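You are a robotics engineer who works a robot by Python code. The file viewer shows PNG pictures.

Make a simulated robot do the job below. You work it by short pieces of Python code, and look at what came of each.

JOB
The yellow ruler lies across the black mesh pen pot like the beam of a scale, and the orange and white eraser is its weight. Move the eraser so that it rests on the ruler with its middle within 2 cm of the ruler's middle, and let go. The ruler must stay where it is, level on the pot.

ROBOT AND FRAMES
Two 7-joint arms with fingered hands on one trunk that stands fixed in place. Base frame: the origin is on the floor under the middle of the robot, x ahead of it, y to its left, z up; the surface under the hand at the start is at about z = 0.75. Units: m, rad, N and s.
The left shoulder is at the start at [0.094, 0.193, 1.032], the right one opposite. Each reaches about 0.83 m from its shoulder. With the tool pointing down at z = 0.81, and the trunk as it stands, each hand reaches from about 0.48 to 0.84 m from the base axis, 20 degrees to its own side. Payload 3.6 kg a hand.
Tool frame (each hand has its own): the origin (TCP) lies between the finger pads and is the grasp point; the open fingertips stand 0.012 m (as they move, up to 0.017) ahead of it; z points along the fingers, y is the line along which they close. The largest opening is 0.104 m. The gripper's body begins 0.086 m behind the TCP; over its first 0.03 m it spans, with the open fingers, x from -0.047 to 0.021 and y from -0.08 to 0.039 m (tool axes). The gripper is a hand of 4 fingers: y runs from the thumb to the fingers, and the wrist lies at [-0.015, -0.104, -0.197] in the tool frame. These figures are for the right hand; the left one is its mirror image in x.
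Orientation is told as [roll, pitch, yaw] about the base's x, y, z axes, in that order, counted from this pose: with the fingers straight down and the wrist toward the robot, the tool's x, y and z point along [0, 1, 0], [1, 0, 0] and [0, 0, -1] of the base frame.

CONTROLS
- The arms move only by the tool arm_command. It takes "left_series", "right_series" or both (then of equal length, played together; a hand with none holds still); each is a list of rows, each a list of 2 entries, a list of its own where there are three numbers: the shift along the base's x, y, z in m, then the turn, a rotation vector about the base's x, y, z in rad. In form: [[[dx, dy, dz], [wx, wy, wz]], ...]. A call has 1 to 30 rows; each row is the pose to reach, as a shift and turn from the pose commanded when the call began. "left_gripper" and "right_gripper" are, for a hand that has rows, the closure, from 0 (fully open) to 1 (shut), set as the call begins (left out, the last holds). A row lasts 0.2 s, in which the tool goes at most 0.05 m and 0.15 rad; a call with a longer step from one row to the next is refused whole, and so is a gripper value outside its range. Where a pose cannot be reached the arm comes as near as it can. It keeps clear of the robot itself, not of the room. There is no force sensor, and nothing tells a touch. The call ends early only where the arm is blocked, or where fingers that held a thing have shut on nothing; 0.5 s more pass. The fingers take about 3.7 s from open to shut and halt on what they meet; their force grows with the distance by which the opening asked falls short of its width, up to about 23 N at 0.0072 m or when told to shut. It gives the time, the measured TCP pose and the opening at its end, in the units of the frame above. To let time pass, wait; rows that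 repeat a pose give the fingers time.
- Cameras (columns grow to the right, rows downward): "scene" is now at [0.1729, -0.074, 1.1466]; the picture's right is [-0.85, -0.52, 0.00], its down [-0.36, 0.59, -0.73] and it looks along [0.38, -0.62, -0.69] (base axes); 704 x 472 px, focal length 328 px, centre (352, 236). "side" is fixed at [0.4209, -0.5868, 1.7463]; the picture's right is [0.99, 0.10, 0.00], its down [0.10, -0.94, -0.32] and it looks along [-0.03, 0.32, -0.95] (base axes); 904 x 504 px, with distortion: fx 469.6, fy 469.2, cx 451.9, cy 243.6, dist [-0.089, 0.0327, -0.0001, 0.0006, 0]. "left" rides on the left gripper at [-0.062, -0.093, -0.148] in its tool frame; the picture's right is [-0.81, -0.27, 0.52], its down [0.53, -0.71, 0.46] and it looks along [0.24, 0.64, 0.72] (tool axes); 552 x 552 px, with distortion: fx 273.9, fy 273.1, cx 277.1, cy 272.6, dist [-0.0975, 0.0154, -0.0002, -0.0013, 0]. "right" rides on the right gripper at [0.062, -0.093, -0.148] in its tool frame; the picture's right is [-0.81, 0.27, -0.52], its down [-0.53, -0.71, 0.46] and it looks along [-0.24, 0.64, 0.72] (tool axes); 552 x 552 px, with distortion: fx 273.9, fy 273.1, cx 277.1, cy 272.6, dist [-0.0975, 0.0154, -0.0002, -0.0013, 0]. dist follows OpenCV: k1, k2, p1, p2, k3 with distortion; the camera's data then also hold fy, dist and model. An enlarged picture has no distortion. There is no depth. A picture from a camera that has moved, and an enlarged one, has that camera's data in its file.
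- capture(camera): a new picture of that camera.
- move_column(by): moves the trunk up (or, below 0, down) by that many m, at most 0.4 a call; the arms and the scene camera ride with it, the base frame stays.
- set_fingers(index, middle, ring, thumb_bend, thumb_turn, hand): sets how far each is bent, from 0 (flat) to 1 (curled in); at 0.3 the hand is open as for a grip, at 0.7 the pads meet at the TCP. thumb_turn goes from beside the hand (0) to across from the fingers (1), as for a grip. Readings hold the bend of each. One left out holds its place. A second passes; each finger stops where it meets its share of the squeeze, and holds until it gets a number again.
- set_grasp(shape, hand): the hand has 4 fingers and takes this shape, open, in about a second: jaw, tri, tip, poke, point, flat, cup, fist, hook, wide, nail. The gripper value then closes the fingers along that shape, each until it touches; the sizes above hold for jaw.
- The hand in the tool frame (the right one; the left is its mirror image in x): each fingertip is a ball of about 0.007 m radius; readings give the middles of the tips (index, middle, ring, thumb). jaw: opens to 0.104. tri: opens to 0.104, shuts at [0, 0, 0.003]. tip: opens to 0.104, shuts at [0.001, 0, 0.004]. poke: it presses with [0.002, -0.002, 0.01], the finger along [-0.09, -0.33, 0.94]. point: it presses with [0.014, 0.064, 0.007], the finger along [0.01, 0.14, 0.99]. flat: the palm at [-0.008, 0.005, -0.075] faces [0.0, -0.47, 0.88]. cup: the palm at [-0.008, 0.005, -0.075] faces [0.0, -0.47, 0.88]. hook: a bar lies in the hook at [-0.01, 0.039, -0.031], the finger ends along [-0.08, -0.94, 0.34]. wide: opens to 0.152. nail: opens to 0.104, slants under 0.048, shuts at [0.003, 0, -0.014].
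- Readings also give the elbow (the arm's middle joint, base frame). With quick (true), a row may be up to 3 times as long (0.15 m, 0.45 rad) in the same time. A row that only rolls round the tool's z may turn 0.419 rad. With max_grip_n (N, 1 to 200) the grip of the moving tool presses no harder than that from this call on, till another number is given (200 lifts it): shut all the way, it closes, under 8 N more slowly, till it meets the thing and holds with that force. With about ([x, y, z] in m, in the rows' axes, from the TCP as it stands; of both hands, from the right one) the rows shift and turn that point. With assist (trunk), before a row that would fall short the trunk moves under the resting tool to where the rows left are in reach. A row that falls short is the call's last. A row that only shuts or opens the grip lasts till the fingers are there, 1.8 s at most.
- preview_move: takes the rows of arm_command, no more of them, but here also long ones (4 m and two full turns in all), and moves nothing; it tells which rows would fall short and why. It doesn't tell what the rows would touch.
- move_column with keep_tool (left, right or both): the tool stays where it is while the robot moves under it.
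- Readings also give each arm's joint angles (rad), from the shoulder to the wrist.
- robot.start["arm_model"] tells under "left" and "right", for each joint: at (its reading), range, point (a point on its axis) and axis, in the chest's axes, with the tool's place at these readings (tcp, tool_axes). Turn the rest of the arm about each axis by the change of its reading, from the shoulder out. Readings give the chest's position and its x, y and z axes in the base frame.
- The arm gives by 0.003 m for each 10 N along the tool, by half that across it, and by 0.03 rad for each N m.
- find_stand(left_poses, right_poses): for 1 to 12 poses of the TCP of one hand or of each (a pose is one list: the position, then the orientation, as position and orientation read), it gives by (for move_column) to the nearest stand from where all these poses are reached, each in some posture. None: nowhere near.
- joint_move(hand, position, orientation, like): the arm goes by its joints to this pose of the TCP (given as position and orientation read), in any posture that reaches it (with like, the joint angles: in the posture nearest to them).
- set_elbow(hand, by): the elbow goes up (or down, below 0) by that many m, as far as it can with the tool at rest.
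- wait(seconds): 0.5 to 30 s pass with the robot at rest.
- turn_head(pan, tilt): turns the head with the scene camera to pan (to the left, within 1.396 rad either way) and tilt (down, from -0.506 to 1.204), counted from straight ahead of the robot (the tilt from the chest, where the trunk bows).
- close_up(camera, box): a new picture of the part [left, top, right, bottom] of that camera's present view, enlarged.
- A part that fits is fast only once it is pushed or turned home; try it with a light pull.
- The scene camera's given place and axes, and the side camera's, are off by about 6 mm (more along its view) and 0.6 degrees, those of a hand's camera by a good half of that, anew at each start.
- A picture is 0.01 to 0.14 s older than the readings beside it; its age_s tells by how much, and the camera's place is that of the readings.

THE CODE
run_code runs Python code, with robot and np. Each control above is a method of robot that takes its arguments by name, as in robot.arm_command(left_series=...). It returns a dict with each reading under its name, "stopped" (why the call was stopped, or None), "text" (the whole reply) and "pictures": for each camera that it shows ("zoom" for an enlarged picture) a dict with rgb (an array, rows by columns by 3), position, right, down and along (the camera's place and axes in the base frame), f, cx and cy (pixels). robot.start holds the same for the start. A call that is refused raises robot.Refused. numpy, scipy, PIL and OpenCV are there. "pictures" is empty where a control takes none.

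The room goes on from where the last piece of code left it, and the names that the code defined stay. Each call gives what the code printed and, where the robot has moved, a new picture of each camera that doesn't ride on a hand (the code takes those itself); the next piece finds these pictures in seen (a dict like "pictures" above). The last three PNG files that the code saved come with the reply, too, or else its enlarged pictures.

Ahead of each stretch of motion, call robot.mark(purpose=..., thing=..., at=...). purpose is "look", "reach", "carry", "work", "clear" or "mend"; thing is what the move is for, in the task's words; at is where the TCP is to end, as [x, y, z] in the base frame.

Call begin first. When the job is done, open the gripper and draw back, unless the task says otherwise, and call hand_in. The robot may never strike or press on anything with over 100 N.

Request:
begin()

```text
The code runs in /workdir/runs/start0.
t: 0.0
left_position: [0.5555, -0.0149, 1.0706]
left_orientation: [0.0, -0.001, 0.001]
left_opening: 0.1035
left_shape: jaw
left_bend: [0.3, 0.3, 0.3, 0.3, 0.97]
left_fingertips: [[-0.0061, 0.0576, 0.0022], [0.0117, 0.0597, 0.0042], [0.028, 0.0603, 0.0003], [0.0004, -0.0583, 0.002]]
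left_joint angles: [2.513, 0.264, -1.192, 1.545, -1.916, 1.834, -1.969]
left_elbow: [0.3816, 0.2463, 1.1357]
right_position: [0.2689, -0.4153, 1.0565]
right_orientation: [0.0, 0.001, 0.002]
right_opening: 0.1036
right_shape: jaw
right_bend: [0.3, 0.3, 0.3, 0.3, 0.97]
right_fingertips: [[0.0063, 0.0576, 0.003], [-0.0102, 0.059, 0.0039], [-0.0281, 0.0588, -0.0009], [-0.0002, -0.0589, 0.0023]]
right_joint angles: [-0.183, 1.299, 1.984, 2.166, 1.854, -2.011, 0.379]
right_elbow: [0.0452, -0.4976, 0.9998]
trunk travel left (down, up): [-0.259, 0.277]
chest position: [0.0765, 0.0014, 1.0448]
chest axes: [[0.8061, 0.0002, -0.5918], [-0.0002, 1.0, 0.0], [0.5918, 0.0001, 0.8061]]
head pan, tilt: [-1.023, 0.757]
at 0 s; pictures: scene, side
```

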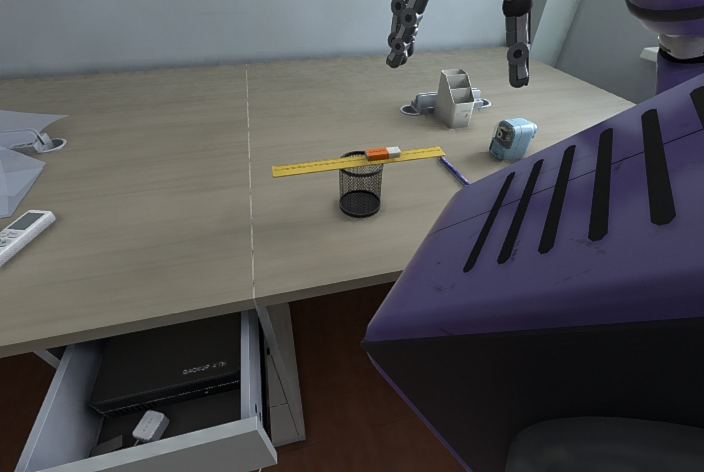

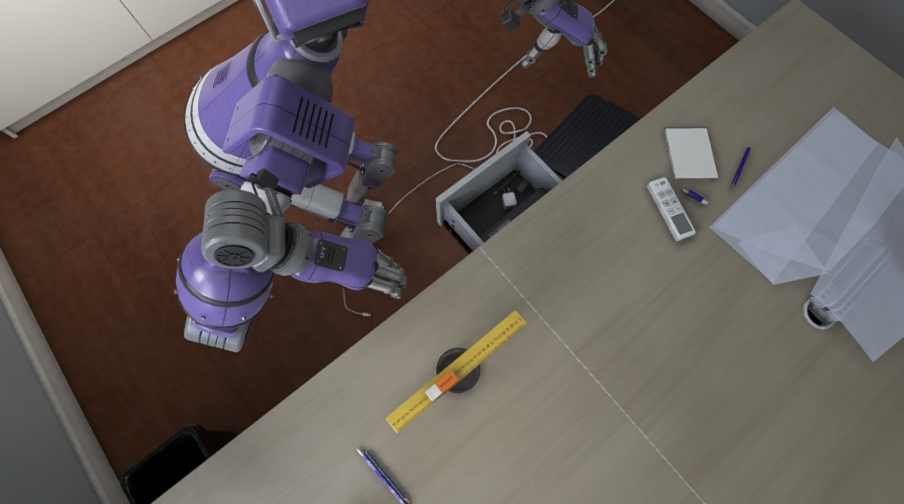

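```python
from PIL import Image
import cv2
print(robot.start.keys())
for k,v in robot.start['pictures'].items():
    print(k,{a:b for a,b in v.items() if a!='rgb'})
z1=robot.close_up(camera='side',box=[376,295,536,445])
z2=robot.close_up(camera='scene',box=[262,115,462,235])
for n,z in (('z1',z1),('z2',z2)):
    p=z['pictures']['zoom']; print({a:b for a,b in p.items() if a!='rgb'},p['rgb'].shape)
    Image.fromarray(p['rgb']).save(n+'.png')
print(robot.start['arm_model'])
```

```text
dict_keys(['stopped', 'text', 't', 'left_position', 'left_orientation', 'left_opening', 'left_shape', 'left_bend', 'left_fingertips', 'left_joint angles', 'left_elbow', 'right_position', 'right_orientation', 'right_opening', 'right_shape', 'right_bend', 'right_fingertips', 'right_joint angles', 'right_elbow', 'trunk travel left (down, up)', 'chest position', 'chest axes', 'head pan, tilt', 'pictures', 'arm_model'])
scene {'position': array([ 0.1729, -0.074 ,  1.1466]), 'right': array([-0.8532, -0.5217,  0.    ]), 'down': array([-0.3587,  0.5867, -0.7261]), 'along': array([ 0.3788, -0.6194, -0.6876]), 'f': 328.3, 'cx': 352.0, 'cy': 236.0, 'age_s': 0.118}
right {'position': array([ 0.1752, -0.3547,  1.2039]), 'right': array([ 0.2747, -0.8112,  0.5162]), 'down': array([-0.714 , -0.5317, -0.4555]), 'along': array([ 0.644 , -0.2434, -0.7252]), 'f': 273.9, 'cx': 277.1, 'cy': 272.6, 'fy': 273.1, 'dist': array([-0.0975,  0.0154, -0.0002, -0.0013,  0.    ]), 'model': 'radial', 'age_s': 0.12}
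left {'position': array([ 0.4635, -0.0772,  1.219 ]), 'right': array([-0.2729, -0.812 , -0.516 ]), 'down': array([-0.7141,  0.5303, -0.457 ]), 'along': array([ 0.6447,  0.2438, -0.7245]), 'f': 273.9, 'cx': 277.1, 'cy': 272.6, 'fy': 273.1, 'dist': array([-0.0975,  0.0154, -0.0002, -0.0013,  0.    ]), 'model': 'radial', 'age_s': 0.113}
side {'position': array([ 0.4209, -0.5868,  1.7463]), 'right': array([0.9946, 0.1039, 0.    ]), 'down': array([ 0.0985, -0.9428, -0.3184]), 'along': array([-0.0331,  0.3167, -0.948 ]), 'f': 469.6, 'cx': 451.9, 'cy': 243.6, 'fy': 469.2, 'dist': array([-0.089 ,  0.0327, -0.0001,  0.0006,  0.    ]), 'model': 'radial', 'age_s': 0.099}
{'position': array([ 0.4209, -0.5868,  1.7463]), 'right': array([0.9946, 0.1039, 0.    ]), 'down': array([ 0.0985, -0.9428, -0.3184]), 'along': array([-0.0331,  0.3167, -0.948 ]), 'f': 1546.1, 'cx': 438.4, 'cy': -169.7, 'age_s': 0.099} (506, 904, 3)
{'position': array([ 0.1729, -0.074 ,  1.1466]), 'right': array([-0.8532, -0.5217,  0.    ]), 'down': array([-0.3587,  0.5867, -0.7261]), 'along': array([ 0.3788, -0.6194, -0.6876]), 'f': 1155.5, 'cx': 316.8, 'cy': 450.7, 'age_s': 0.118} (472, 704, 3)
{'left': {'at': [2.51275, 0.26389, -1.19223, 1.54444, -1.91567, 1.83399, -1.96908], 'range': [[-1.15192, 2.96706], [-0.40143, 2.56563], [-2.56563, 2.56563], [0.03491, 2.51327], [-2.86234, 2.86234], [-2.00713, 2.00713], [-3.00197, 3.00197]], 'point': [[0.02, 0.1246, 0.0], [0.02, 0.1926, 0.0], [0.0731, 0.217, 0.0731], [0.1926, 0.2479, 0.2556], [0.1963, 0.1741, 0.318], [0.1686, -0.0001, 0.403], [0.2213, -0.0001, 0.3872]], 'axis': [[0.0, -1.0, 0.0], [-0.8087, 0.0, 0.5882], [-0.5679, -0.2609, -0.7807], [0.8082, -0.3567, -0.4686], [0.1412, 0.8899, -0.4338], [0.2649, 0.3882, 0.8827], [-0.9578, -0.0002, 0.2876]], 'slides': [False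, False, False, False, False, False, False], 'tcp': [0.3695, -0.0151, 0.3058], 'tool_axes': [[-0.0003, 1.0, -0.0003], [0.806, 0.0004, 0.5919], [0.5919, -0.0001, -0.806]]}, 'right': {'at': [-0.18326, 1.29852, 1.98374, 2.16543, 1.85424, -2.0101, 0.37926], 'range': [[-1.15192, 2.96706], [-0.40143, 2.56563], [-2.56563, 2.56563], [0.03491, 2.51327], [-2.86234, 2.86234], [-2.00713, 2.00713], [-3.00197, 3.00197]], 'point': [[0.02, -0.1246, 0.0], [0.02, -0.1926, 0.0], [0.0154, -0.2828, -0.0248], [-0.0021, -0.5003, -0.0551], [-0.0224, -0.4967, 0.0394], [-0.055, -0.4309, 0.2209], [-0.0023, -0.4309, 0.2052]], 'axis': [[0.0, -1.0, 0.0], [-0.9833, 0.0, 0.1822], [-0.049, -0.9632, -0.2644], [-0.971, 0.1079, -0.2132], [-0.1663, 0.3356, 0.9272], [0.1068, -0.9286, 0.3553], [0.9579, 0.0004, -0.287]], 'slides': [False, False, False, False, False, False, False], 'tcp': [0.146, -0.4159, 0.1239], 'tool_axes': [[-0.0006, 1.0, -0.0006], [0.8057, 0.0009, 0.5923], [0.5923, -0.0001, -0.8057]]}}
at 0 s; pictures: z1.png, z2.png
```

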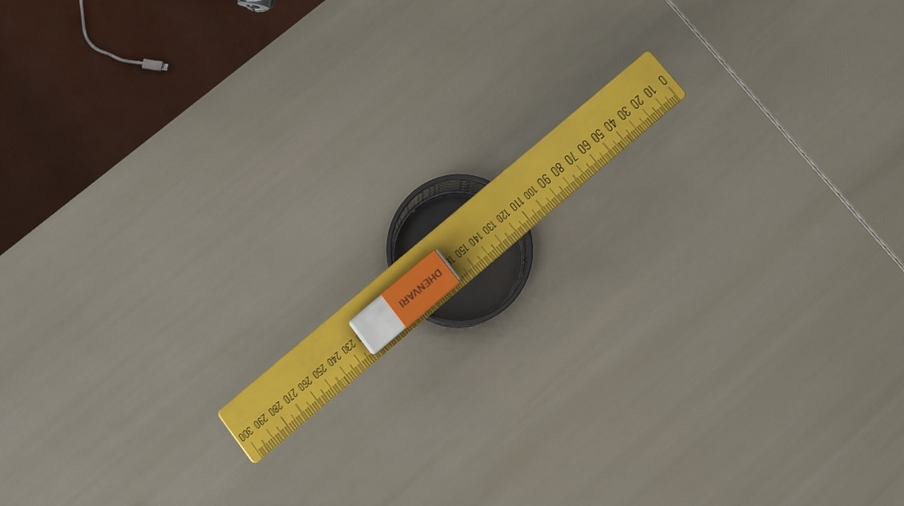

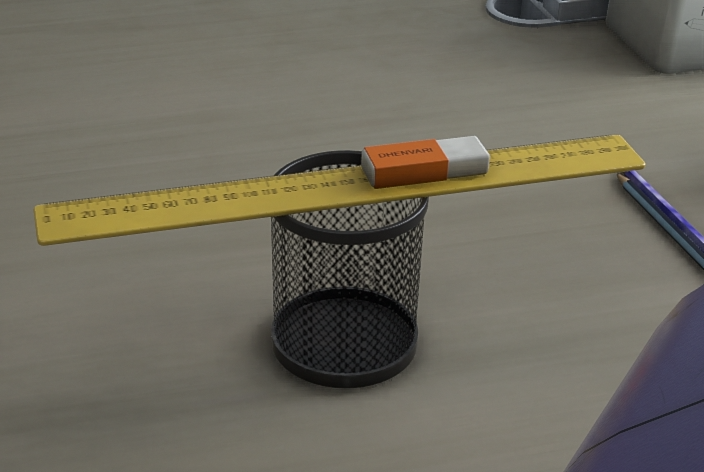

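```python
z3=robot.close_up(camera='side',box=[385,343,505,410])
z4=robot.close_up(camera='scene',box=[318,120,436,199])
r0=robot.capture(camera='right')
for n,z in (('z3',z3),('z4',z4)):
    p=z['pictures']['zoom']; print({a:b for a,b in p.items() if a!='rgb'},p['rgb'].shape)
    Image.fromarray(p['rgb']).save(n+'.png')
Image.fromarray(r0['pictures']['right']['rgb']).save('r0.png')
```

```text
{'position': array([ 0.4209, -0.5868,  1.7463]), 'right': array([0.9946, 0.1039, 0.    ]), 'down': array([ 0.0985, -0.9428, -0.3184]), 'along': array([-0.0331,  0.3167, -0.948 ]), 'f': 3456.8, 'cx': 503.8, 'cy': -735.7, 'age_s': 0.099} (506, 904, 3)
{'position': array([ 0.1729, -0.074 ,  1.1466]), 'right': array([-0.8532, -0.5217,  0.    ]), 'down': array([-0.3587,  0.5867, -0.7261]), 'along': array([ 0.3788, -0.6194, -0.6876]), 'f': 1958.4, 'cx': 202.8, 'cy': 692.4, 'age_s': 0.118} (472, 704, 3)
at 0 s; pictures: z3.png, z4.png, r0.png
```

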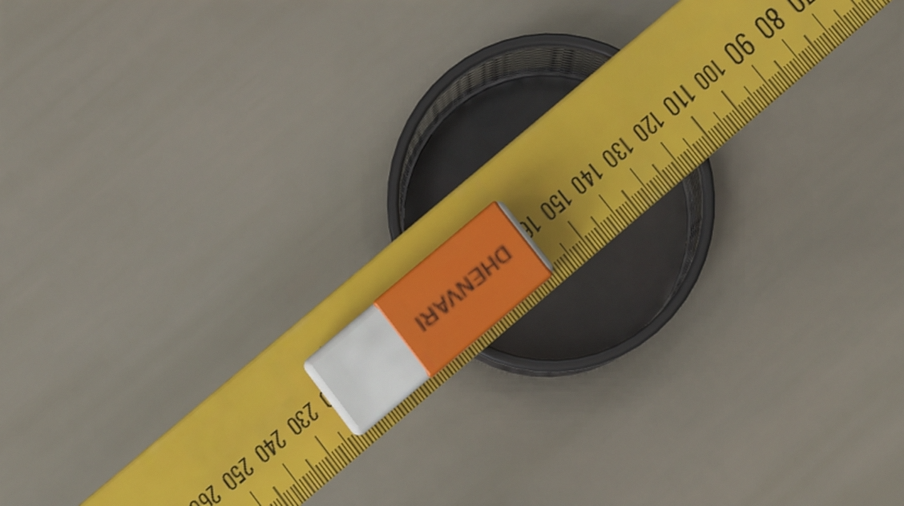

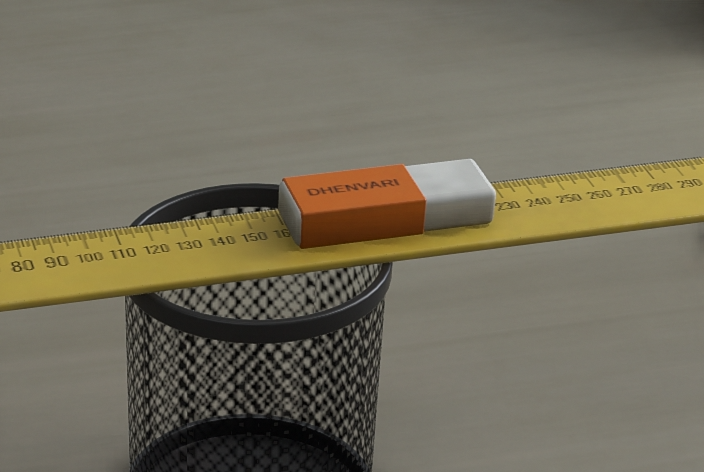

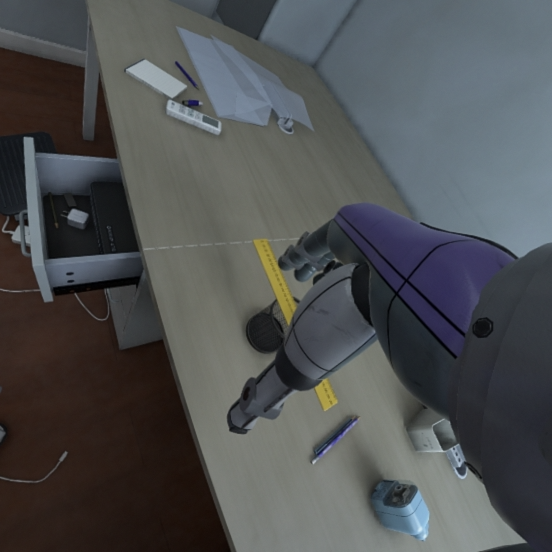

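```python
def P(z):
    return list(z['pictures'].values())[0] if 'pictures' in z else z
def ray(c,uv):
    if 'dist' in c:
        K=np.array([[c['f'],0,c['cx']],[0,c['fy'],c['cy']],[0,0,1]])
        x,y=cv2.undistortPoints(np.array([[uv]],float),K,np.array(c['dist']))[0,0]
    else:
        x=(uv[0]-c['cx'])/c['f']; y=(uv[1]-c['cy'])/c['f']
    d=c['right']*x+c['down']*y+c['along']
    return np.array(c['position']),d/np.linalg.norm(d)
def tri(*obs):
    A=np.zeros((3,3));b=np.zeros(3);R=[]
    for c,uv in obs:
        o,d=ray(c,uv);M=np.eye(3)-np.outer(d,d);A+=M;b+=M@o;R.append((o,M))
    p=np.linalg.solve(A,b)
    return p,[round(float(np.linalg.norm(M@(p-o))),4) for o,M in R]
def onz(c,uv,z):
    o,d=ray(c,uv);return o+d*(z-o[2])/d[2]
def proj(c,p):
    q=np.array(p)-c['position'];x=q@c['right']/(q@c['along']);y=q@c['down']/(q@c['along'])
    if 'dist' in c:
        k1,k2,p1,p2,k3=c['dist'];r=x*x+y*y;s=1+k1*r+k2*r*r+k3*r**3
        x,y=x*s+2*p1*x*y+p2*(r+2*x*x),y*s+p1*(r+2*y*y)+2*p2*x*y
        return np.array([c['cx']+c['f']*x,c['cy']+c['fy']*y])
    return np.array([c['cx']+c['f']*x,c['cy']+c['f']*y])
np.set_printoptions(precision=4,suppress=True)
c1,c2,c3,c4=map(P,(z1,z2,z3,z4))
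for a,b in (((648,50),(38,244)),((687,97),(34,205)),((217,413),(648,165)),((255,464),(620,134))):
    print(tri((c1,a),(c2,b)))
print('eraser top')
for a,b in (((498,202),(302,213)),((552,270),(285,178)),((375,305),(425,201)),((430,376),(405,165)),((303,364),(495,191)),((358,436),(475,158))):
    print(tri((c3,a),(c4,b)))
z5=robot.close_up(camera='right',box=[205,230,395,420])
c5=P(z5);Image.fromarray(c5['rgb']).save('z5.png');print({a:b for a,b in c5.items() if a!='rgb'})
```

```text
(array([ 0.5286, -0.4053,  0.8387]), [0.0025, 0.0025])
(array([ 0.5531, -0.4306,  0.8391]), [0.0027, 0.0027])
(array([ 0.3059, -0.6314,  0.8376]), [0.0029, 0.0029])
(array([ 0.3304, -0.655 ,  0.8379]), [0.0029, 0.0029])
eraser top
(array([ 0.4162, -0.533 ,  0.8509]), [0.0025, 0.0025])
(array([ 0.431 , -0.548 ,  0.8511]), [0.0022, 0.0022])
(array([ 0.3888, -0.5606,  0.8496]), [0.003, 0.003])
(array([ 0.4039, -0.5761,  0.8501]), [0.0026, 0.0026])
(array([ 0.373 , -0.5764,  0.8501]), [0.0032, 0.0032])
(array([ 0.3878, -0.5919,  0.8497]), [0.0025, 0.0025])
{'position': array([ 0.1752, -0.3547,  1.2039]), 'right': array([ 0.2747, -0.8112,  0.5162]), 'down': array([-0.714 , -0.5317, -0.4555]), 'along': array([ 0.644 , -0.2434, -0.7252]), 'f': 759.3, 'cx': 207.3, 'cy': 121.1, 'age_s': 0.12}
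at 0 s; pictures: z5.png
```

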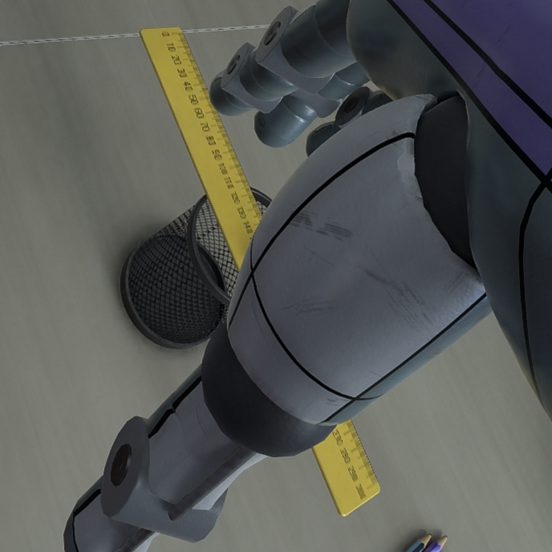

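```python
from scipy.spatial.transform import Rotation as Rot
R0=np.array([[0,1,0],[1,0,0],[0,0,-1]],float).T
def Rtool(rpy): return Rot.from_euler('xyz',rpy).as_matrix()@R0
def tips(r):
    return np.array(r['right_position'])+np.array(r['right_fingertips'])@Rtool(r['right_orientation']).T
def draw(c,pts,name,rad=0.007,extra=()):
    im=c['rgb'].copy()
    for p in pts:
        uv=proj(c,p);d=(p-c['position'])@c['along']
        cv2.circle(im,tuple(int(round(v*16)) for v in uv),int(16*c['f']*rad/d),(255,0,0),1,cv2.LINE_AA,4)
    for p in extra:
        uv=proj(c,p)
        cv2.circle(im,tuple(int(round(v*16)) for v in uv),32,(0,255,0),-1,cv2.LINE_AA,4)
    Image.fromarray(im).save(name)
s=robot.start
T0=tips(s);print(T0)
a=P(robot.close_up(camera='scene',box=[378,0,548,114]))
b=P(robot.close_up(camera='side',box=[320,235,440,310]))
c=P(robot.close_up(camera='right',box=[180,220,410,450]))
draw(a,T0,'a.png');draw(b,T0,'b.png');draw(c,T0,'c.png')
fa,fb,fc=a,b,c
goal=np.array([0.404,-0.560,0.92])
d=goal-np.array(s['right_position'])
print(robot.preview_move(right_series=[[list(d),[0,0,-0.78]],[list(d+[0,0,-0.06]),[0,0,-0.78]],[list(d+[0.028,0.028,-0.06]),[0,0,-0.78]]])['text'])
```

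```text
[[ 0.3265 -0.4089  1.0534]
 [ 0.3279 -0.4254  1.0525]
 [ 0.3278 -0.4433  1.0573]
 [ 0.21   -0.4156  1.0543]]
every row is in reach
right fingertips at the last pose, as now bent (base frame): [[0.478, -0.569, 0.858], [0.466, -0.582, 0.857], [0.454, -0.594, 0.861], [0.39, -0.491, 0.858]]
at 0 s; pictures: scene, side, a.png, b.png, c.png
```

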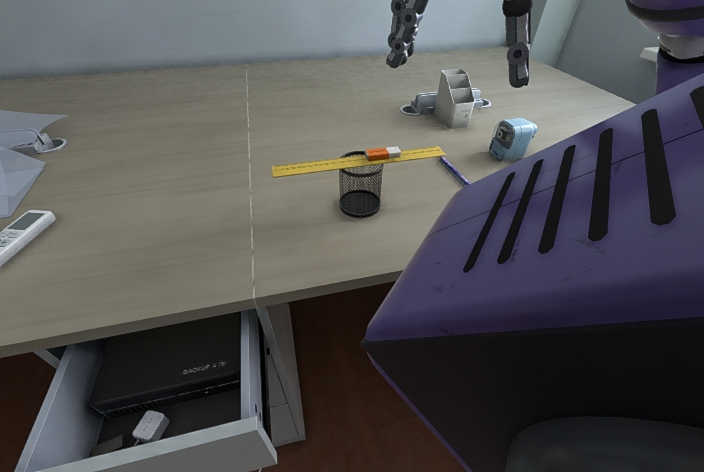

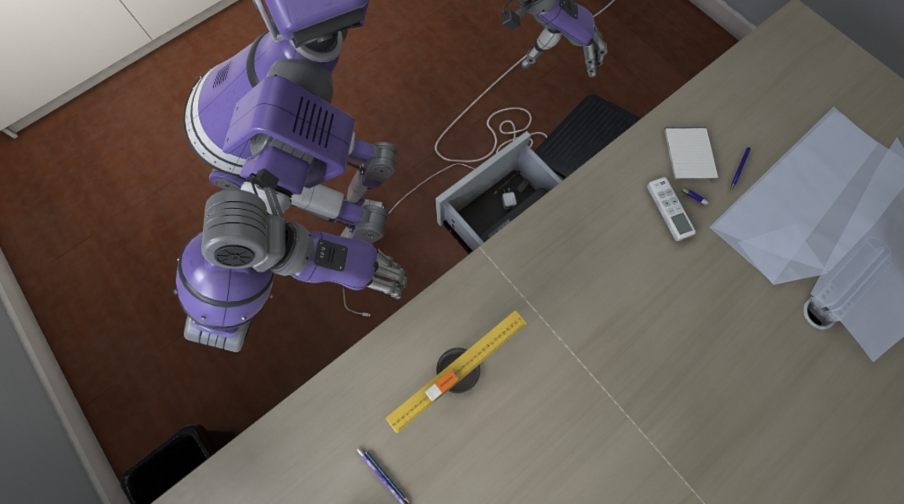

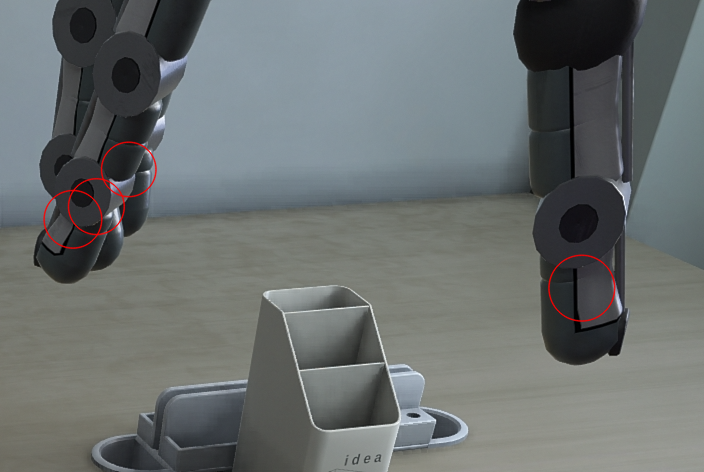

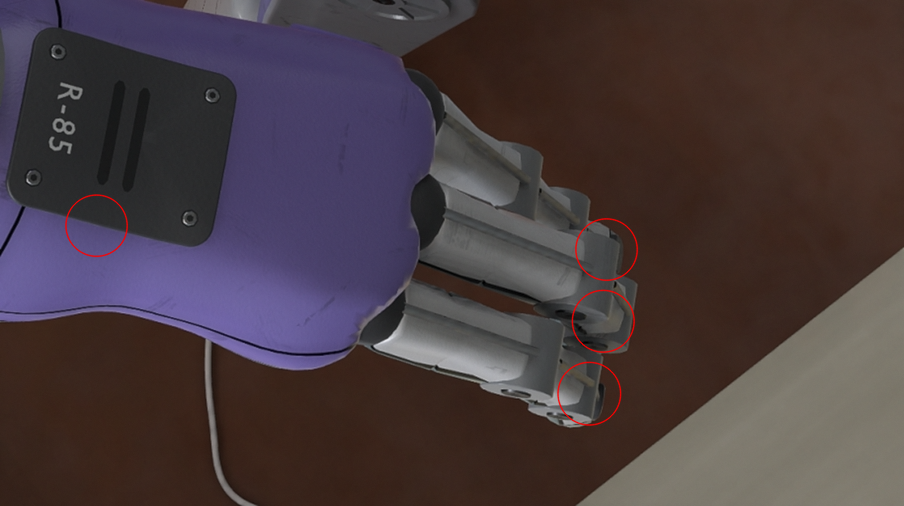

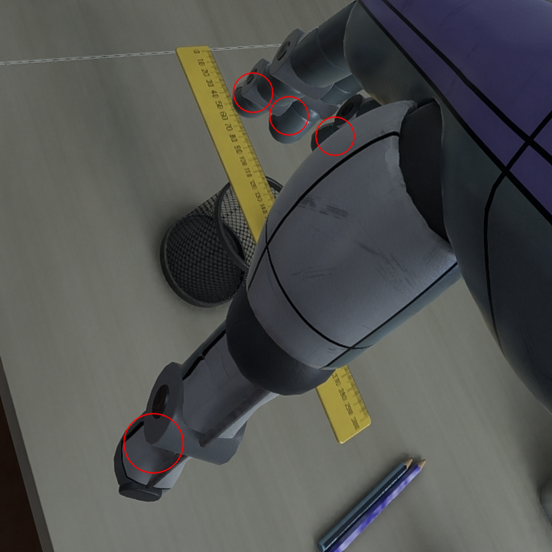

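```python
from scipy.optimize import least_squares
def adj(c,e):
    # e: 3 shift + 3 rot in the camera's own axes
    A=np.array([c['right'],c['down'],c['along']]).T
    A2=A@Rot.from_rotvec(e[3:]).as_matrix()
    d=dict(c);d['position']=c['position']+A@e[:3];d['right'],d['down'],d['along']=A2.T
    return d
def model(g):
    cx,cy,zr,th,L,W,es,et,eth,EL,EW,EH,SL=g
    u=np.array([np.cos(th),np.sin(th),0]);v=np.array([np.sin(th),-np.cos(th),0]);C=np.array([cx,cy,zr])
    m={'r0n':C+u*L/2-v*W/2,'r0f':C+u*L/2+v*W/2,'r3n':C-u*L/2-v*W/2,'r3f':C-u*L/2+v*W/2}
    E=C+u*es+v*et;u2=np.array([np.cos(th+eth),np.sin(th+eth),0]);v2=np.array([u2[1],-u2[0],0]);h=np.array([0,0,EH])
    for n,sx in (('o',EL/2),('m',EL/2-SL),('w',-EL/2)):
        m['e'+n+'n']=E+u2*sx-v2*EW/2+h;m['e'+n+'f']=E+u2*sx+v2*EW/2+h;m['e'+n+'nb']=E+u2*sx-v2*EW/2
    m['E']=E;m['C']=C;m['u']=u;m['v']=v
    return m
obs=[('side',c1,'r0n',(648,50),1.5),('side',c1,'r0f',(687,97),1.5),('side',c1,'r3n',(217,413),1.5),('side',c1,'r3f',(255,464),1.5),
('scene',c2,'r0n',(38,243),1.5),('scene',c2,'r0f',(34,205),1.5),('scene',c2,'r3n',(648,164),1.5),('scene',c2,'r3f',(620,134),1.5),
('right',c5,'r0n',(140,29),1.5),('right',c5,'r0f',(181,27),1.5),('right',c5,'r3n',(343,517),1.5),('right',c5,'r3f',(381,490),1.5)]
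for n,a_,b_ in (('eon',(498,202),(302,213)),('eof',(552,270),(285,178)),('emn',(375,305),(425,201)),('emf',(430,376),(405,165)),('ewn',(303,364),(495,191)),('ewf',(358,436),(475,158))):
    obs+=[('side',c3,n,a_,2),('scene',c4,n,b_,2)]
obs+=[('scene',c4,'eonb',(302,248),2),('scene',c4,'emnb',(423,234),2)]
fobs=[('scene',fa,T0[0],(68,254),5),('scene',fa,T0[1],(96,243),5),('scene',fa,T0[2],(124,210),5),('scene',fa,T0[3],(579,328),8),
('right',fc,T0[0],(251,98),3),('right',fc,T0[1],(288,124),3),('right',fc,T0[2],(330,141),3),('right',fc,T0[3],(143,462),8)]
ci={'side':0,'scene':1,'right':2}
sig={'side':[.0035,.0035,.006,.006,.006,.006],'scene':[.0035,.0035,.006,.006,.006,.006],'right':[.002,.002,.0035,.0035,.0035,.0035]}
def res(x):
    e=x[:18].reshape(3,6);m=model(x[18:]);r=[]
    for k,c,n,uv,s_ in obs: r+=list((proj(adj(c,e[ci[k]]),m[n])-uv)/s_)
    for k,c,p,uv,s_ in fobs: r+=list((proj(adj(c,e[ci[k]]),p)-uv)/s_)
    for k in ci: r+=list(e[ci[k]]/sig[k])
    return np.array(r)
x0=np.r_[np.zeros(18),0.4295,-0.5306,0.84,0.79,0.315,0.035,-0.04,0.003,0,0.061,0.0215,0.012,0.039]
sol=least_squares(res,x0,x_scale=0.001)
cov=np.linalg.inv(sol.jac.T@sol.jac)
print(sol.x[:18].reshape(3,6));print(sol.x[18:]);print(np.sqrt(np.diag(cov))[18:]);print(np.round(sol.fun,1))
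m=model(sol.x[18:]);print(m['E'],m['C'])
```

```text
[[ 0.0011 -0.0001  0.0027  0.0017  0.0048  0.0021]
 [ 0.0001 -0.0067 -0.0013  0.0032  0.0009 -0.0003]
 [ 0.0007 -0.0021 -0.0011  0.002   0.0012 -0.0019]]
[ 0.4317 -0.5295  0.8488  0.7844  0.3125  0.034  -0.0417  0.0029 -0.0043
  0.0605  0.0212  0.0116  0.0383]
[0.0019 0.0019 0.0025 0.0039 0.0023 0.0006 0.0005 0.0004 0.0066 0.0006
 0.0004 0.0005 0.0004]
[ 0.2  0.4  0.2 -0.8  0.1 -0.7  0.   0.3  0.6 -0.6  0.4  0.  -0.3  0.4
  0.1 -0.1 -0.1 -0.3 -0.3 -0.5 -0.   0.2  0.7  0.2 -0.4  0.4 -0.   0.6
 -0.3  1.1 -0.9  0.7  0.3 -0.3  0.6 -0.9 -0.3 -0.5 -0.1  0.1  0.5  0.1
  1.  -0.1 -0.1 -0.2 -0.6 -0.4 -0.7  0.6  0.1  0.   0.4  0.2 -0.5 -0.3
  0.3 -1.2 -0.4 -0.  -0.4  0.5 -0.8 -0.5  0.5  0.6  0.8 -1.4  0.3 -0.
  0.4  0.3  0.8  0.3  0.  -1.9 -0.2  0.5  0.1 -0.1  0.3 -1.1 -0.3  0.6
  0.3 -0.5]
[ 0.4042 -0.561   0.8488] [ 0.4317 -0.5295  0.8488]
at 0 s; pictures: none, as the robot has not moved
```

```python
u,v=m['u'],m['v']
yaw=sol.x[21]-np.pi/2
pre=m['E']+u*0.004;pre[2]=0.900
robot.mark(purpose='reach',thing='orange and white eraser',at=[float(pre[0]),float(pre[1]),0.865])
rs=robot.set_grasp(shape='tri',hand='right')
print(rs['text'])
p0=np.array(s['right_position'])
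def ss(t): return t*t*(3-2*t)
N=14;rows=[]
for i in range(1,N+1):
    t=i/N;a_=ss(min(1,t/0.87));b_=ss(t)
    d=pre-p0
    rows.append([[float(d[0]*a_),float(d[1]*a_),float(d[2]*b_)],[0,0,float((yaw-0.001)*a_)]])
pv=robot.preview_move(right_series=rows);print(pv['text'])
if 'every row is in reach' in pv['text']:
    r1=robot.arm_command(right_series=rows,right_gripper=0.6)
    print(r1['text']);print(pre,yaw);T1=tips(r1);print(T1)
    h1=P(robot.capture(camera='right'));Image.fromarray(h1['rgb']).save('h1.png')
```

```text
t: 0.9
left_position: [0.5555, -0.015, 1.0706]
left_orientation: [0.0, -0.001, 0.001]
left_opening: 0.1035
left_shape: jaw
left_bend: [0.3, 0.3, 0.3, 0.3, 0.97]
left_fingertips: [[-0.0061, 0.0576, 0.0022], [0.0117, 0.0597, 0.0042], [0.028, 0.0603, 0.0003], [0.0004, -0.0583, 0.002]]
left_joint angles: [2.513, 0.264, -1.192, 1.545, -1.916, 1.834, -1.969]
left_elbow: [0.3816, 0.2463, 1.1357]
right_position: [0.2688, -0.4154, 1.0565]
right_orientation: [0.0, 0.001, 0.0]
right_opening: 0.102
right_shape: tri
right_bend: [0.31, 0.3, 0.92, 0.3, 0.97]
right_fingertips: [[0.0085, 0.0579, 0.0025], [-0.0092, 0.0589, 0.0042], [-0.0253, -0.0063, -0.0499], [-0.0002, -0.0589, 0.0023]]
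right_joint angles: [-0.183, 1.299, 1.984, 2.166, 1.854, -2.011, 0.379]
right_elbow: [0.0452, -0.4976, 0.9998]
trunk travel left (down, up): [-0.259, 0.277]
chest position: [0.0764, 0.0014, 1.0448]
chest axes: [[0.8061, 0.0, -0.5917], [0.0, 1.0, 0.0], [0.5917, 0.0, 0.8061]]
head pan, tilt: [-1.023, 0.757]
every row is in reach
right fingertips at the last pose, as now bent (base frame): [[0.454, -0.593, 0.898], [0.442, -0.607, 0.897], [0.384, -0.571, 0.95], [0.365, -0.517, 0.898]]
t: 4.2
left_position: [0.5555, -0.0149, 1.0706]
left_orientation: [0.0, -0.001, 0.001]
left_opening: 0.1035
left_shape: jaw
left_bend: [0.3, 0.3, 0.3, 0.3, 0.97]
left_fingertips: [[-0.0061, 0.0576, 0.0022], [0.0117, 0.0597, 0.0042], [0.028, 0.0603, 0.0003], [0.0004, -0.0583, 0.002]]
left_joint angles: [2.512, 0.265, -1.192, 1.545, -1.916, 1.834, -1.969]
left_elbow: [0.3816, 0.2463, 1.1357]
right_position: [0.4069, -0.5576, 0.8994]
right_orientation: [0.0, 0.001, -0.786]
right_opening: 0.0415
right_shape: tri
right_bend: [0.54, 0.54, 0.95, 0.55, 1.0]
right_fingertips: [[0.009, 0.0284, 0.0037], [-0.0089, 0.0276, 0.0041], [-0.0247, -0.0067, -0.0554], [-0.0001, -0.028, 0.0029]]
right_joint angles: [-0.515, 1.311, 1.461, 1.953, 1.084, -1.473, 0.859]
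right_elbow: [0.0504, -0.5036, 1.0071]
right joints allow a turn about the tool's z of: [0.873, -2.443]
trunk travel left (down, up): [-0.259, 0.277]
chest position: [0.0764, 0.0014, 1.045]
chest axes: [[0.8063, 0.0, -0.5915], [0.0, 1.0, 0.0], [0.5915, 0.0, 0.8063]]
head pan, tilt: [-1.023, 0.757]
[ 0.4071 -0.5581  0.9   ] -0.7864289394824994
[[ 0.4333 -0.5713  0.8957]
 [ 0.4201 -0.5834  0.8953]
 [ 0.3847 -0.5704  0.9548]
 [ 0.387  -0.5379  0.8965]]
at 4 s; pictures: scene, side, h1.png
```

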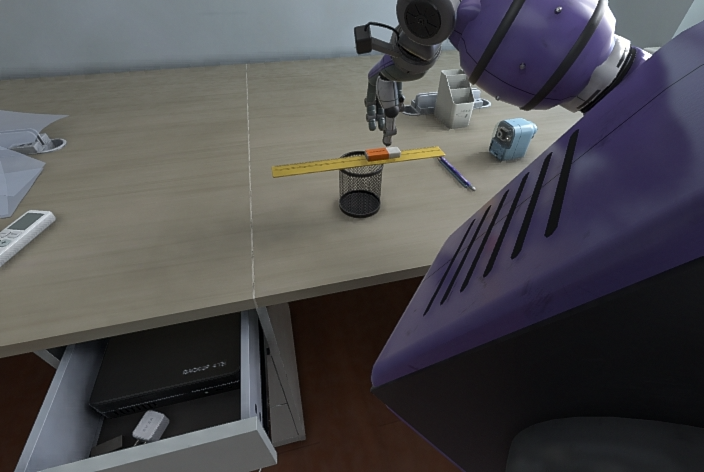

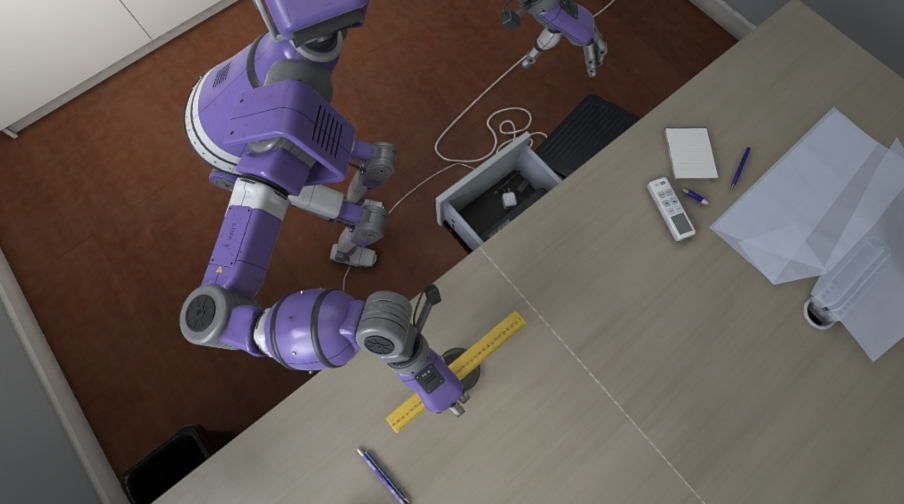

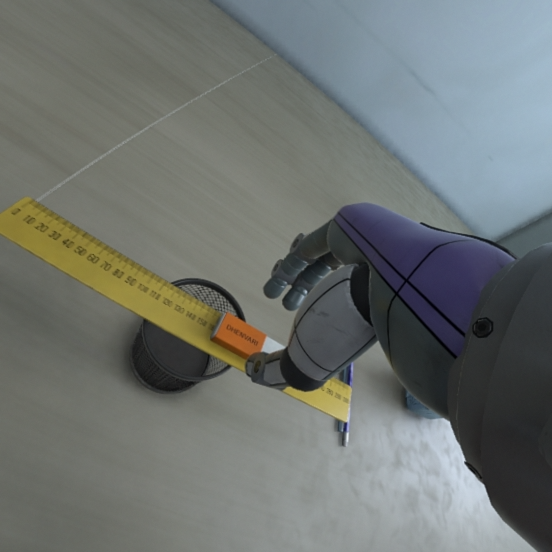

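```python
g1=P(robot.close_up(camera='right',box=[200,265,330,395]))
g2=P(robot.close_up(camera='scene',box=[322,100,440,179]))
g3=P(robot.close_up(camera='right',box=[0,130,370,500]))
def up(c,k=2):
    d=dict(c);d['rgb']=cv2.resize(c['rgb'],None,fx=k,fy=k,interpolation=cv2.INTER_CUBIC);d['f']=c['f']*k;d['cx']=c['cx']*k;d['cy']=c['cy']*k
    return d
G1,G2,G3=up(g1),up(g2),up(g3)
for n,g in (('G1',G1),('G2',G2),('G3',G3)):
    Image.fromarray(g['rgb']).save(n+'.png');print({a:b for a,b in g.items() if a!='rgb'})
e=sol.x[:18].reshape(3,6)
for n,g,k in (('G1',G1,2),('G2',G2,1),('G3',G3,2)):
    print(n,{q:tuple(np.round(proj(adj(g,e[k]),m[q])).astype(int).tolist()) for q in m if q[0] in 'er'},[np.round(proj(adj(g,e[k]),t)) for t in T1])
```

```text
{'position': array([ 0.3852, -0.4494,  1.0476]), 'right': array([-0.3764, -0.7688,  0.517 ]), 'down': array([-0.8826,  0.128 , -0.4524]), 'along': array([ 0.2816, -0.6265, -0.7268]), 'f': 2260.4, 'cx': 654.4, 'cy': 63.0, 'age_s': 0.099}
{'position': array([ 0.1728, -0.074 ,  1.1468]), 'right': array([-0.8532, -0.5215,  0.    ]), 'down': array([-0.3586,  0.5867, -0.7261]), 'along': array([ 0.3787, -0.6195, -0.6876]), 'f': 3916.8, 'cx': 358.0, 'cy': 1623.4, 'age_s': 0.097}
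{'position': array([ 0.3852, -0.4494,  1.0476]), 'right': array([-0.3764, -0.7688,  0.517 ]), 'down': array([-0.8826,  0.128 , -0.4524]), 'along': array([ 0.2816, -0.6265, -0.7268]), 'f': 708.0, 'cx': 836.2, 'cy': 417.4, 'age_s': 0.099}
G1 {'r0n': (-2046, -371), 'r0f': (-1602, -620), 'r3n': (1247, 1376), 'r3f': (1280, 1053), 'eon': (123, 603), 'eof': (221, 408), 'eonb': (79, 639), 'emn': (483, 804), 'emf': (555, 605), 'emnb': (427, 830), 'ewn': (678, 913), 'ewf': (736, 711), 'ewnb': (615, 934)} [array([611., 211.]), array([766., 322.]), array([1349.,  524.]), array([495., 847.])]
G2 {'r0n': (-585, 917), 'r0f': (-599, 792), 'r3n': (1477, 655), 'r3f': (1384, 550), 'eon': (555, 668), 'eof': (518, 599), 'eonb': (552, 738), 'emn': (804, 638), 'emf': (760, 570), 'emnb': (797, 708), 'ewn': (945, 621), 'ewf': (899, 554), 'ewnb': (937, 691)} [array([604., 314.]), array([721., 307.]), array([940., -24.]), array([781., 477.])]
G3 {'r0n': (-9, 282), 'r0f': (129, 204), 'r3n': (1022, 829), 'r3f': (1032, 727), 'eon': (670, 587), 'eof': (700, 525), 'eonb': (656, 598), 'emn': (783, 650), 'emf': (805, 587), 'emnb': (765, 658), 'ewn': (844, 684), 'ewf': (862, 620), 'ewnb': (824, 690)} [array([823., 464.]), array([871., 498.]), array([1054.,  562.]), array([786., 663.])]
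at 4 s; pictures: G1.png, G2.png, G3.png
```

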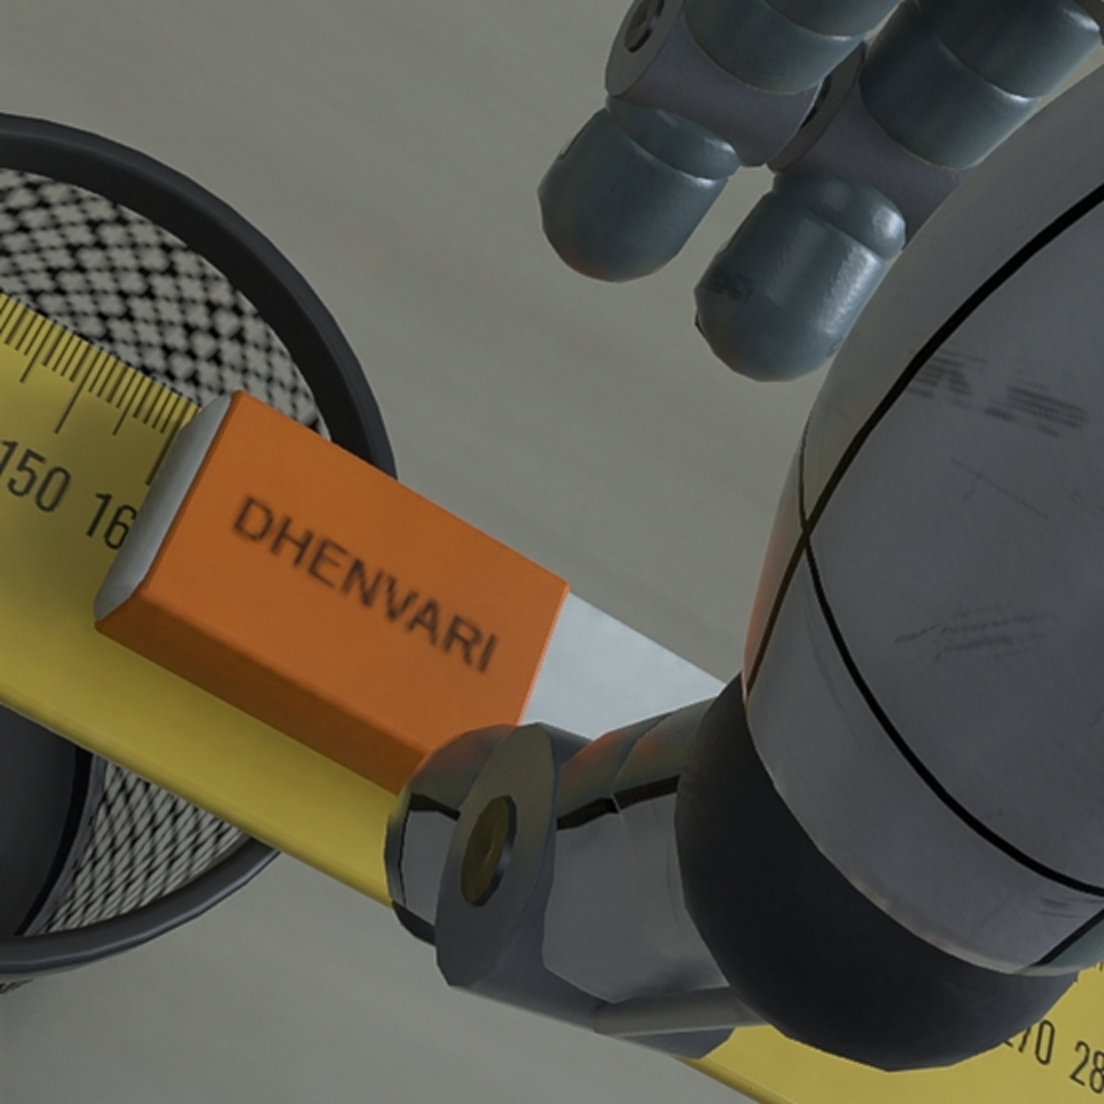

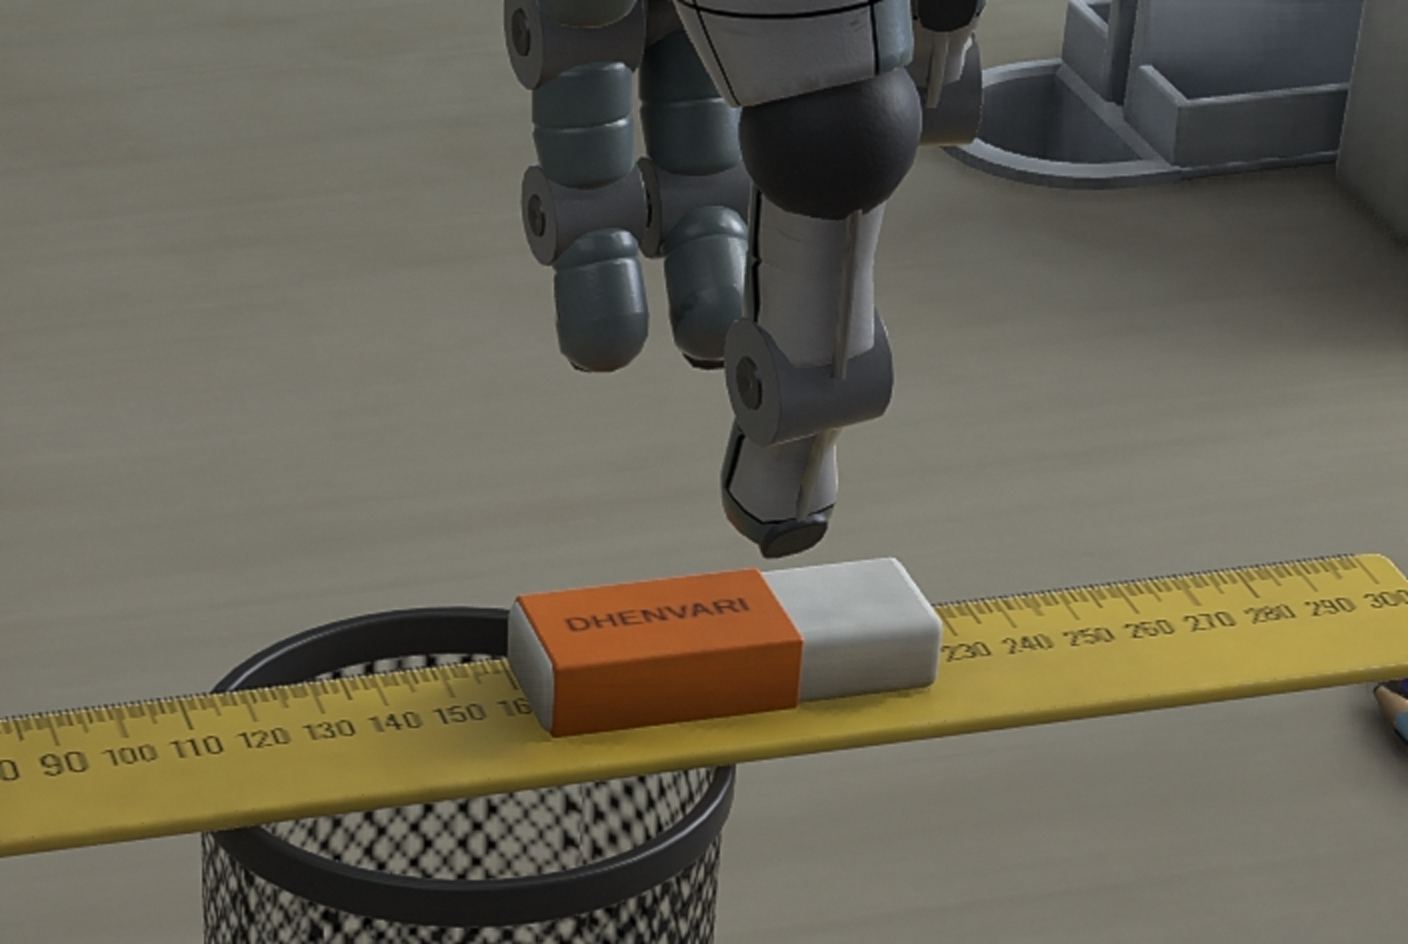

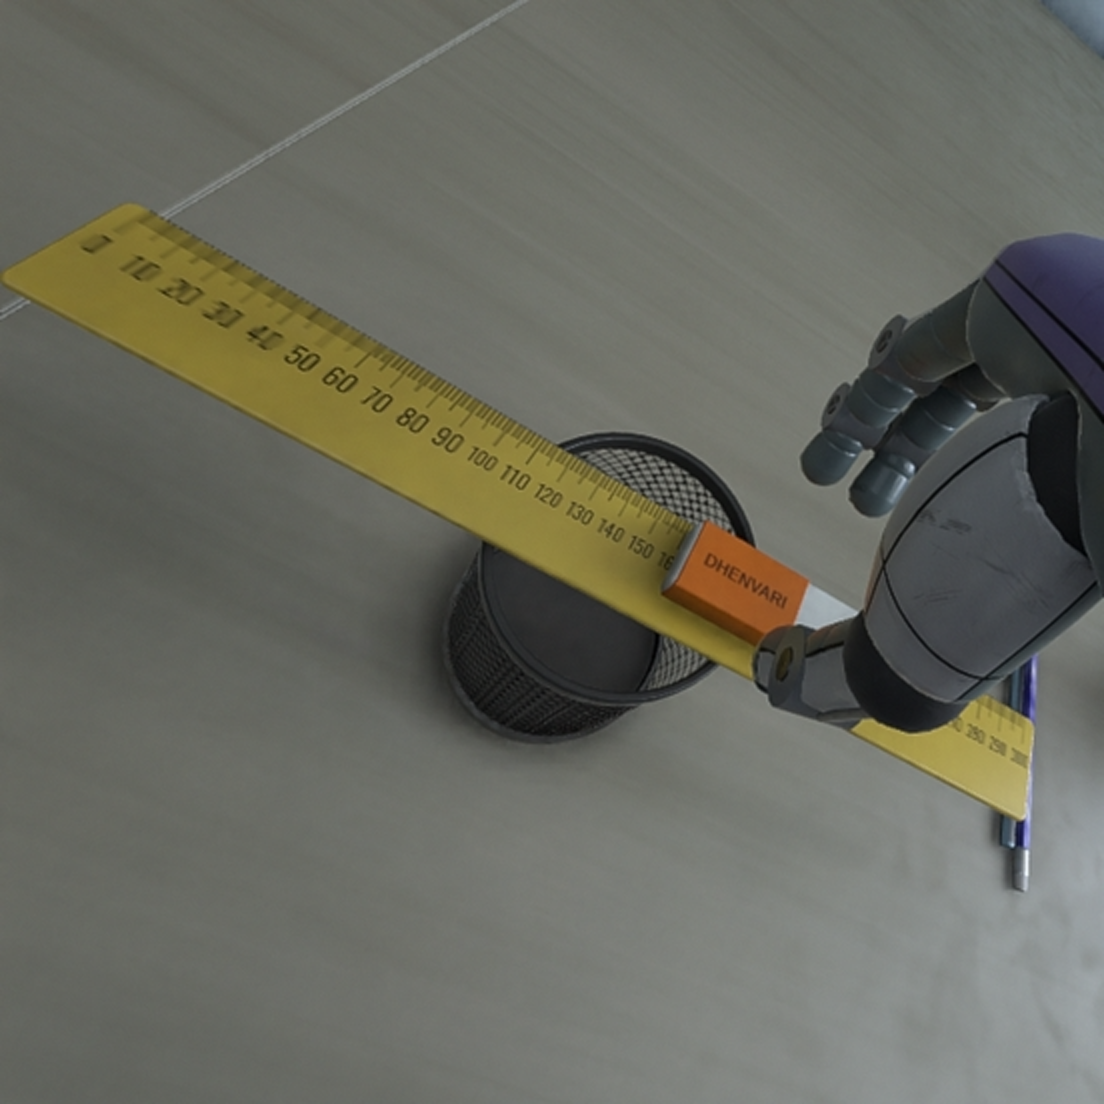

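```python
obs2=obs+[('right',G1,'eon',(141,593),4),('right',G1,'eof',(238,389),4),('right',G1,'eonb',(98,632),4),('right',G1,'emf',(570,584),4),
('right',G3,'r0n',(-4,279),2),('right',G3,'r0f',(133,201),2),('right',G3,'r3n',(1025,823),2),('right',G3,'r3f',(1034,720),2),
('scene',G2,'eon',(554,668),3),('scene',G2,'eof',(517,597),3),('scene',G2,'eonb',(553,737),3),('scene',G2,'emn',(803,640),3),('scene',G2,'emf',(760,569),3),('scene',G2,'emnb',(798,707),3)]
Ra,Rb=Rtool(s['right_orientation']),Rtool(r1['right_orientation'])
fobs2=[('scene',fa,T0[0],Ra,(68,254),2),('scene',fa,T0[1],Ra,(96,243),2),('scene',fa,T0[2],Ra,(124,210),3),
('right',fc,T0[0],Ra,(251,98),2),('right',fc,T0[1],Ra,(288,124),2),
('right',G1,T1[0],Rb,(614,207),5),('right',G1,T1[1],Rb,(772,304),5),('scene',G2,T1[0],Rb,(602,326),4),('scene',G2,T1[1],Rb,(715,317),4)]
def res2(x):
    e=x[:18].reshape(3,6);m=model(x[18:31]);off=x[31:34];r=[]
    for k,c,n,uv,s_ in obs2: r+=list((proj(adj(c,e[ci[k]]),m[n])-uv)/s_)
    for k,c,p,R,uv,s_ in fobs2: r+=list((proj(adj(c,e[ci[k]]),p+R@off)-uv)/s_)
    for k in ci: r+=list(e[ci[k]]/sig[k])
    r+=list(off/[0.0005,0.001,0.003])
    return np.array(r)
sol2=least_squares(res2,np.r_[sol.x,0,0,0],x_scale=0.001)
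cov=np.linalg.inv(sol2.jac.T@sol2.jac)
print(sol2.x[:18].reshape(3,6));print(sol2.x[18:]);print(np.sqrt(np.diag(cov))[18:]);print(np.round(sol2.fun,1))
w=np.zeros(34);w[20]=1;w[33]=1;print('sd rel z',np.sqrt(w@cov@w))
m=model(sol2.x[18:31]);e=sol2.x[:18].reshape(3,6);print(m['E'],m['C'])
u,v=m['u'],m['v']
for n,a_,b_ in (('idx',(614,207),(602,326)),('mid',(772,304),(715,317)),('thumb',(495,838),(779,492)),('thumb joint',(487,850),(749,382)),('idx joint',(643,20),(537,215))):
    p,rr=tri((adj(G1,e[2]),a_),(adj(G2,e[1]),b_));print(n,p,rr,'rel',np.array([(p-m['E'])@u,(p-m['E'])@v,p[2]-m['E'][2]]),'tool',Rb.T@(p-r1['right_position']))
# pot rim
pts=np.array([onz(adj(c3,e[0]),q,m['C'][2]-0.004) for q in ((388,200),(435,80),(545,33),(714,205),(665,328),(550,376))])
A=np.c_[2*pts[:,:2],np.ones(len(pts))];q=np.linalg.lstsq(A,(pts[:,:2]**2).sum(1),rcond=None)[0]
pc=np.r_[q[:2],m['C'][2]];print('pot',pc,np.sqrt(q[2]+q[0]**2+q[1]**2),(pc-m['C'])@u,(pc-m['C'])@v)
draw(adj(G1,e[2]),T1,'a.png');draw(adj(G2,e[1]),T1,'b.png');draw(adj(up(fa),e[1]),T0,'c.png')
```

```text
[[ 0.0011  0.      0.0016  0.0014  0.0029 -0.0025]
 [-0.0001 -0.0037 -0.      0.0078  0.003  -0.0022]
 [-0.001  -0.0003 -0.0016  0.0036  0.0042 -0.0037]]
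[ 0.4311 -0.53    0.8483  0.7898  0.3129  0.0341 -0.0418  0.0031 -0.0034
  0.0606  0.0216  0.0116  0.0383 -0.0002 -0.      0.0017]
[0.0007 0.0008 0.0019 0.003  0.0011 0.0004 0.0003 0.0003 0.0052 0.0004
 0.0003 0.0003 0.0003 0.0005 0.0007 0.0017]
[-0.2  0.2  0.  -0.9  0.  -0.8 -0.   0.2  0.5 -0.7 -0.   0.  -0.4  0.5
 -0.3  0.  -0.6 -0.4 -0.7 -0.7  0.8 -0.3  1.3 -0.5 -0.7  0.1  0.2  0.6
 -0.   1.4 -1.   0.5  0.1 -0.7  0.7 -0.9  0.2 -0.2 -0.5 -0.1  0.3 -0.1
  1.2 -0.1  0.2  0.2 -0.9 -0.6 -0.5  0.6  0.2  0.   0.1 -0.5  0.1  1.
 -0.5 -1.2 -0.   0.9  0.  -0.   0.6 -0.1  0.1  0.   0.4  1.1  0.7  0.
 -0.   0.3  0.   0.4  0.3 -0.6 -0.3  0.2 -0.1  0.3  0.8  1.  -1.5 -0.1
  0.4 -1.4 -0.2  0.2 -1.  -1.4  0.3 -0.8 -0.6  1.9 -0.2 -0.7  0.7 -0.2
  0.3  0.   0.3  0.2  0.5 -0.4 -0.  -1.1 -0.   1.3  0.5 -0.4 -0.5 -0.2
 -0.5  1.   1.2 -1.1 -0.5 -0.   0.6]
sd rel z 0.000767868494895556
[ 0.4039 -0.5618  0.8483] [ 0.4311 -0.53    0.8483]
idx [ 0.4329 -0.5714  0.8936] [0.0, 0.0] rel [0.0136 0.0274 0.0453] tool [0.0087 0.0281 0.0057]
mid [ 0.421  -0.5851  0.8926] [0.0001, 0.0001] rel [-0.0045  0.0285  0.0443] tool [-0.0094  0.0294  0.0068]
thumb [ 0.3865 -0.5378  0.8939] [0.0, 0.0] rel [ 0.0048 -0.0292  0.0456] tool [-0.0004 -0.0284  0.0055]
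thumb joint [ 0.3859 -0.5242  0.9156] [0.0, 0.0] rel [ 0.014  -0.0392  0.0674] tool [ 0.0087 -0.0384 -0.0162]
idx joint [ 0.4443 -0.5706  0.9082] [0.0001, 0.0001] rel [0.0222 0.0349 0.0599] tool [ 0.0173  0.0356 -0.0088]
pot [ 0.431  -0.5301  0.8483] 0.041527114043120004 -0.00015714927776002235 7.943332111344148e-05
at 4 s; pictures: a.png, b.png, c.png
```

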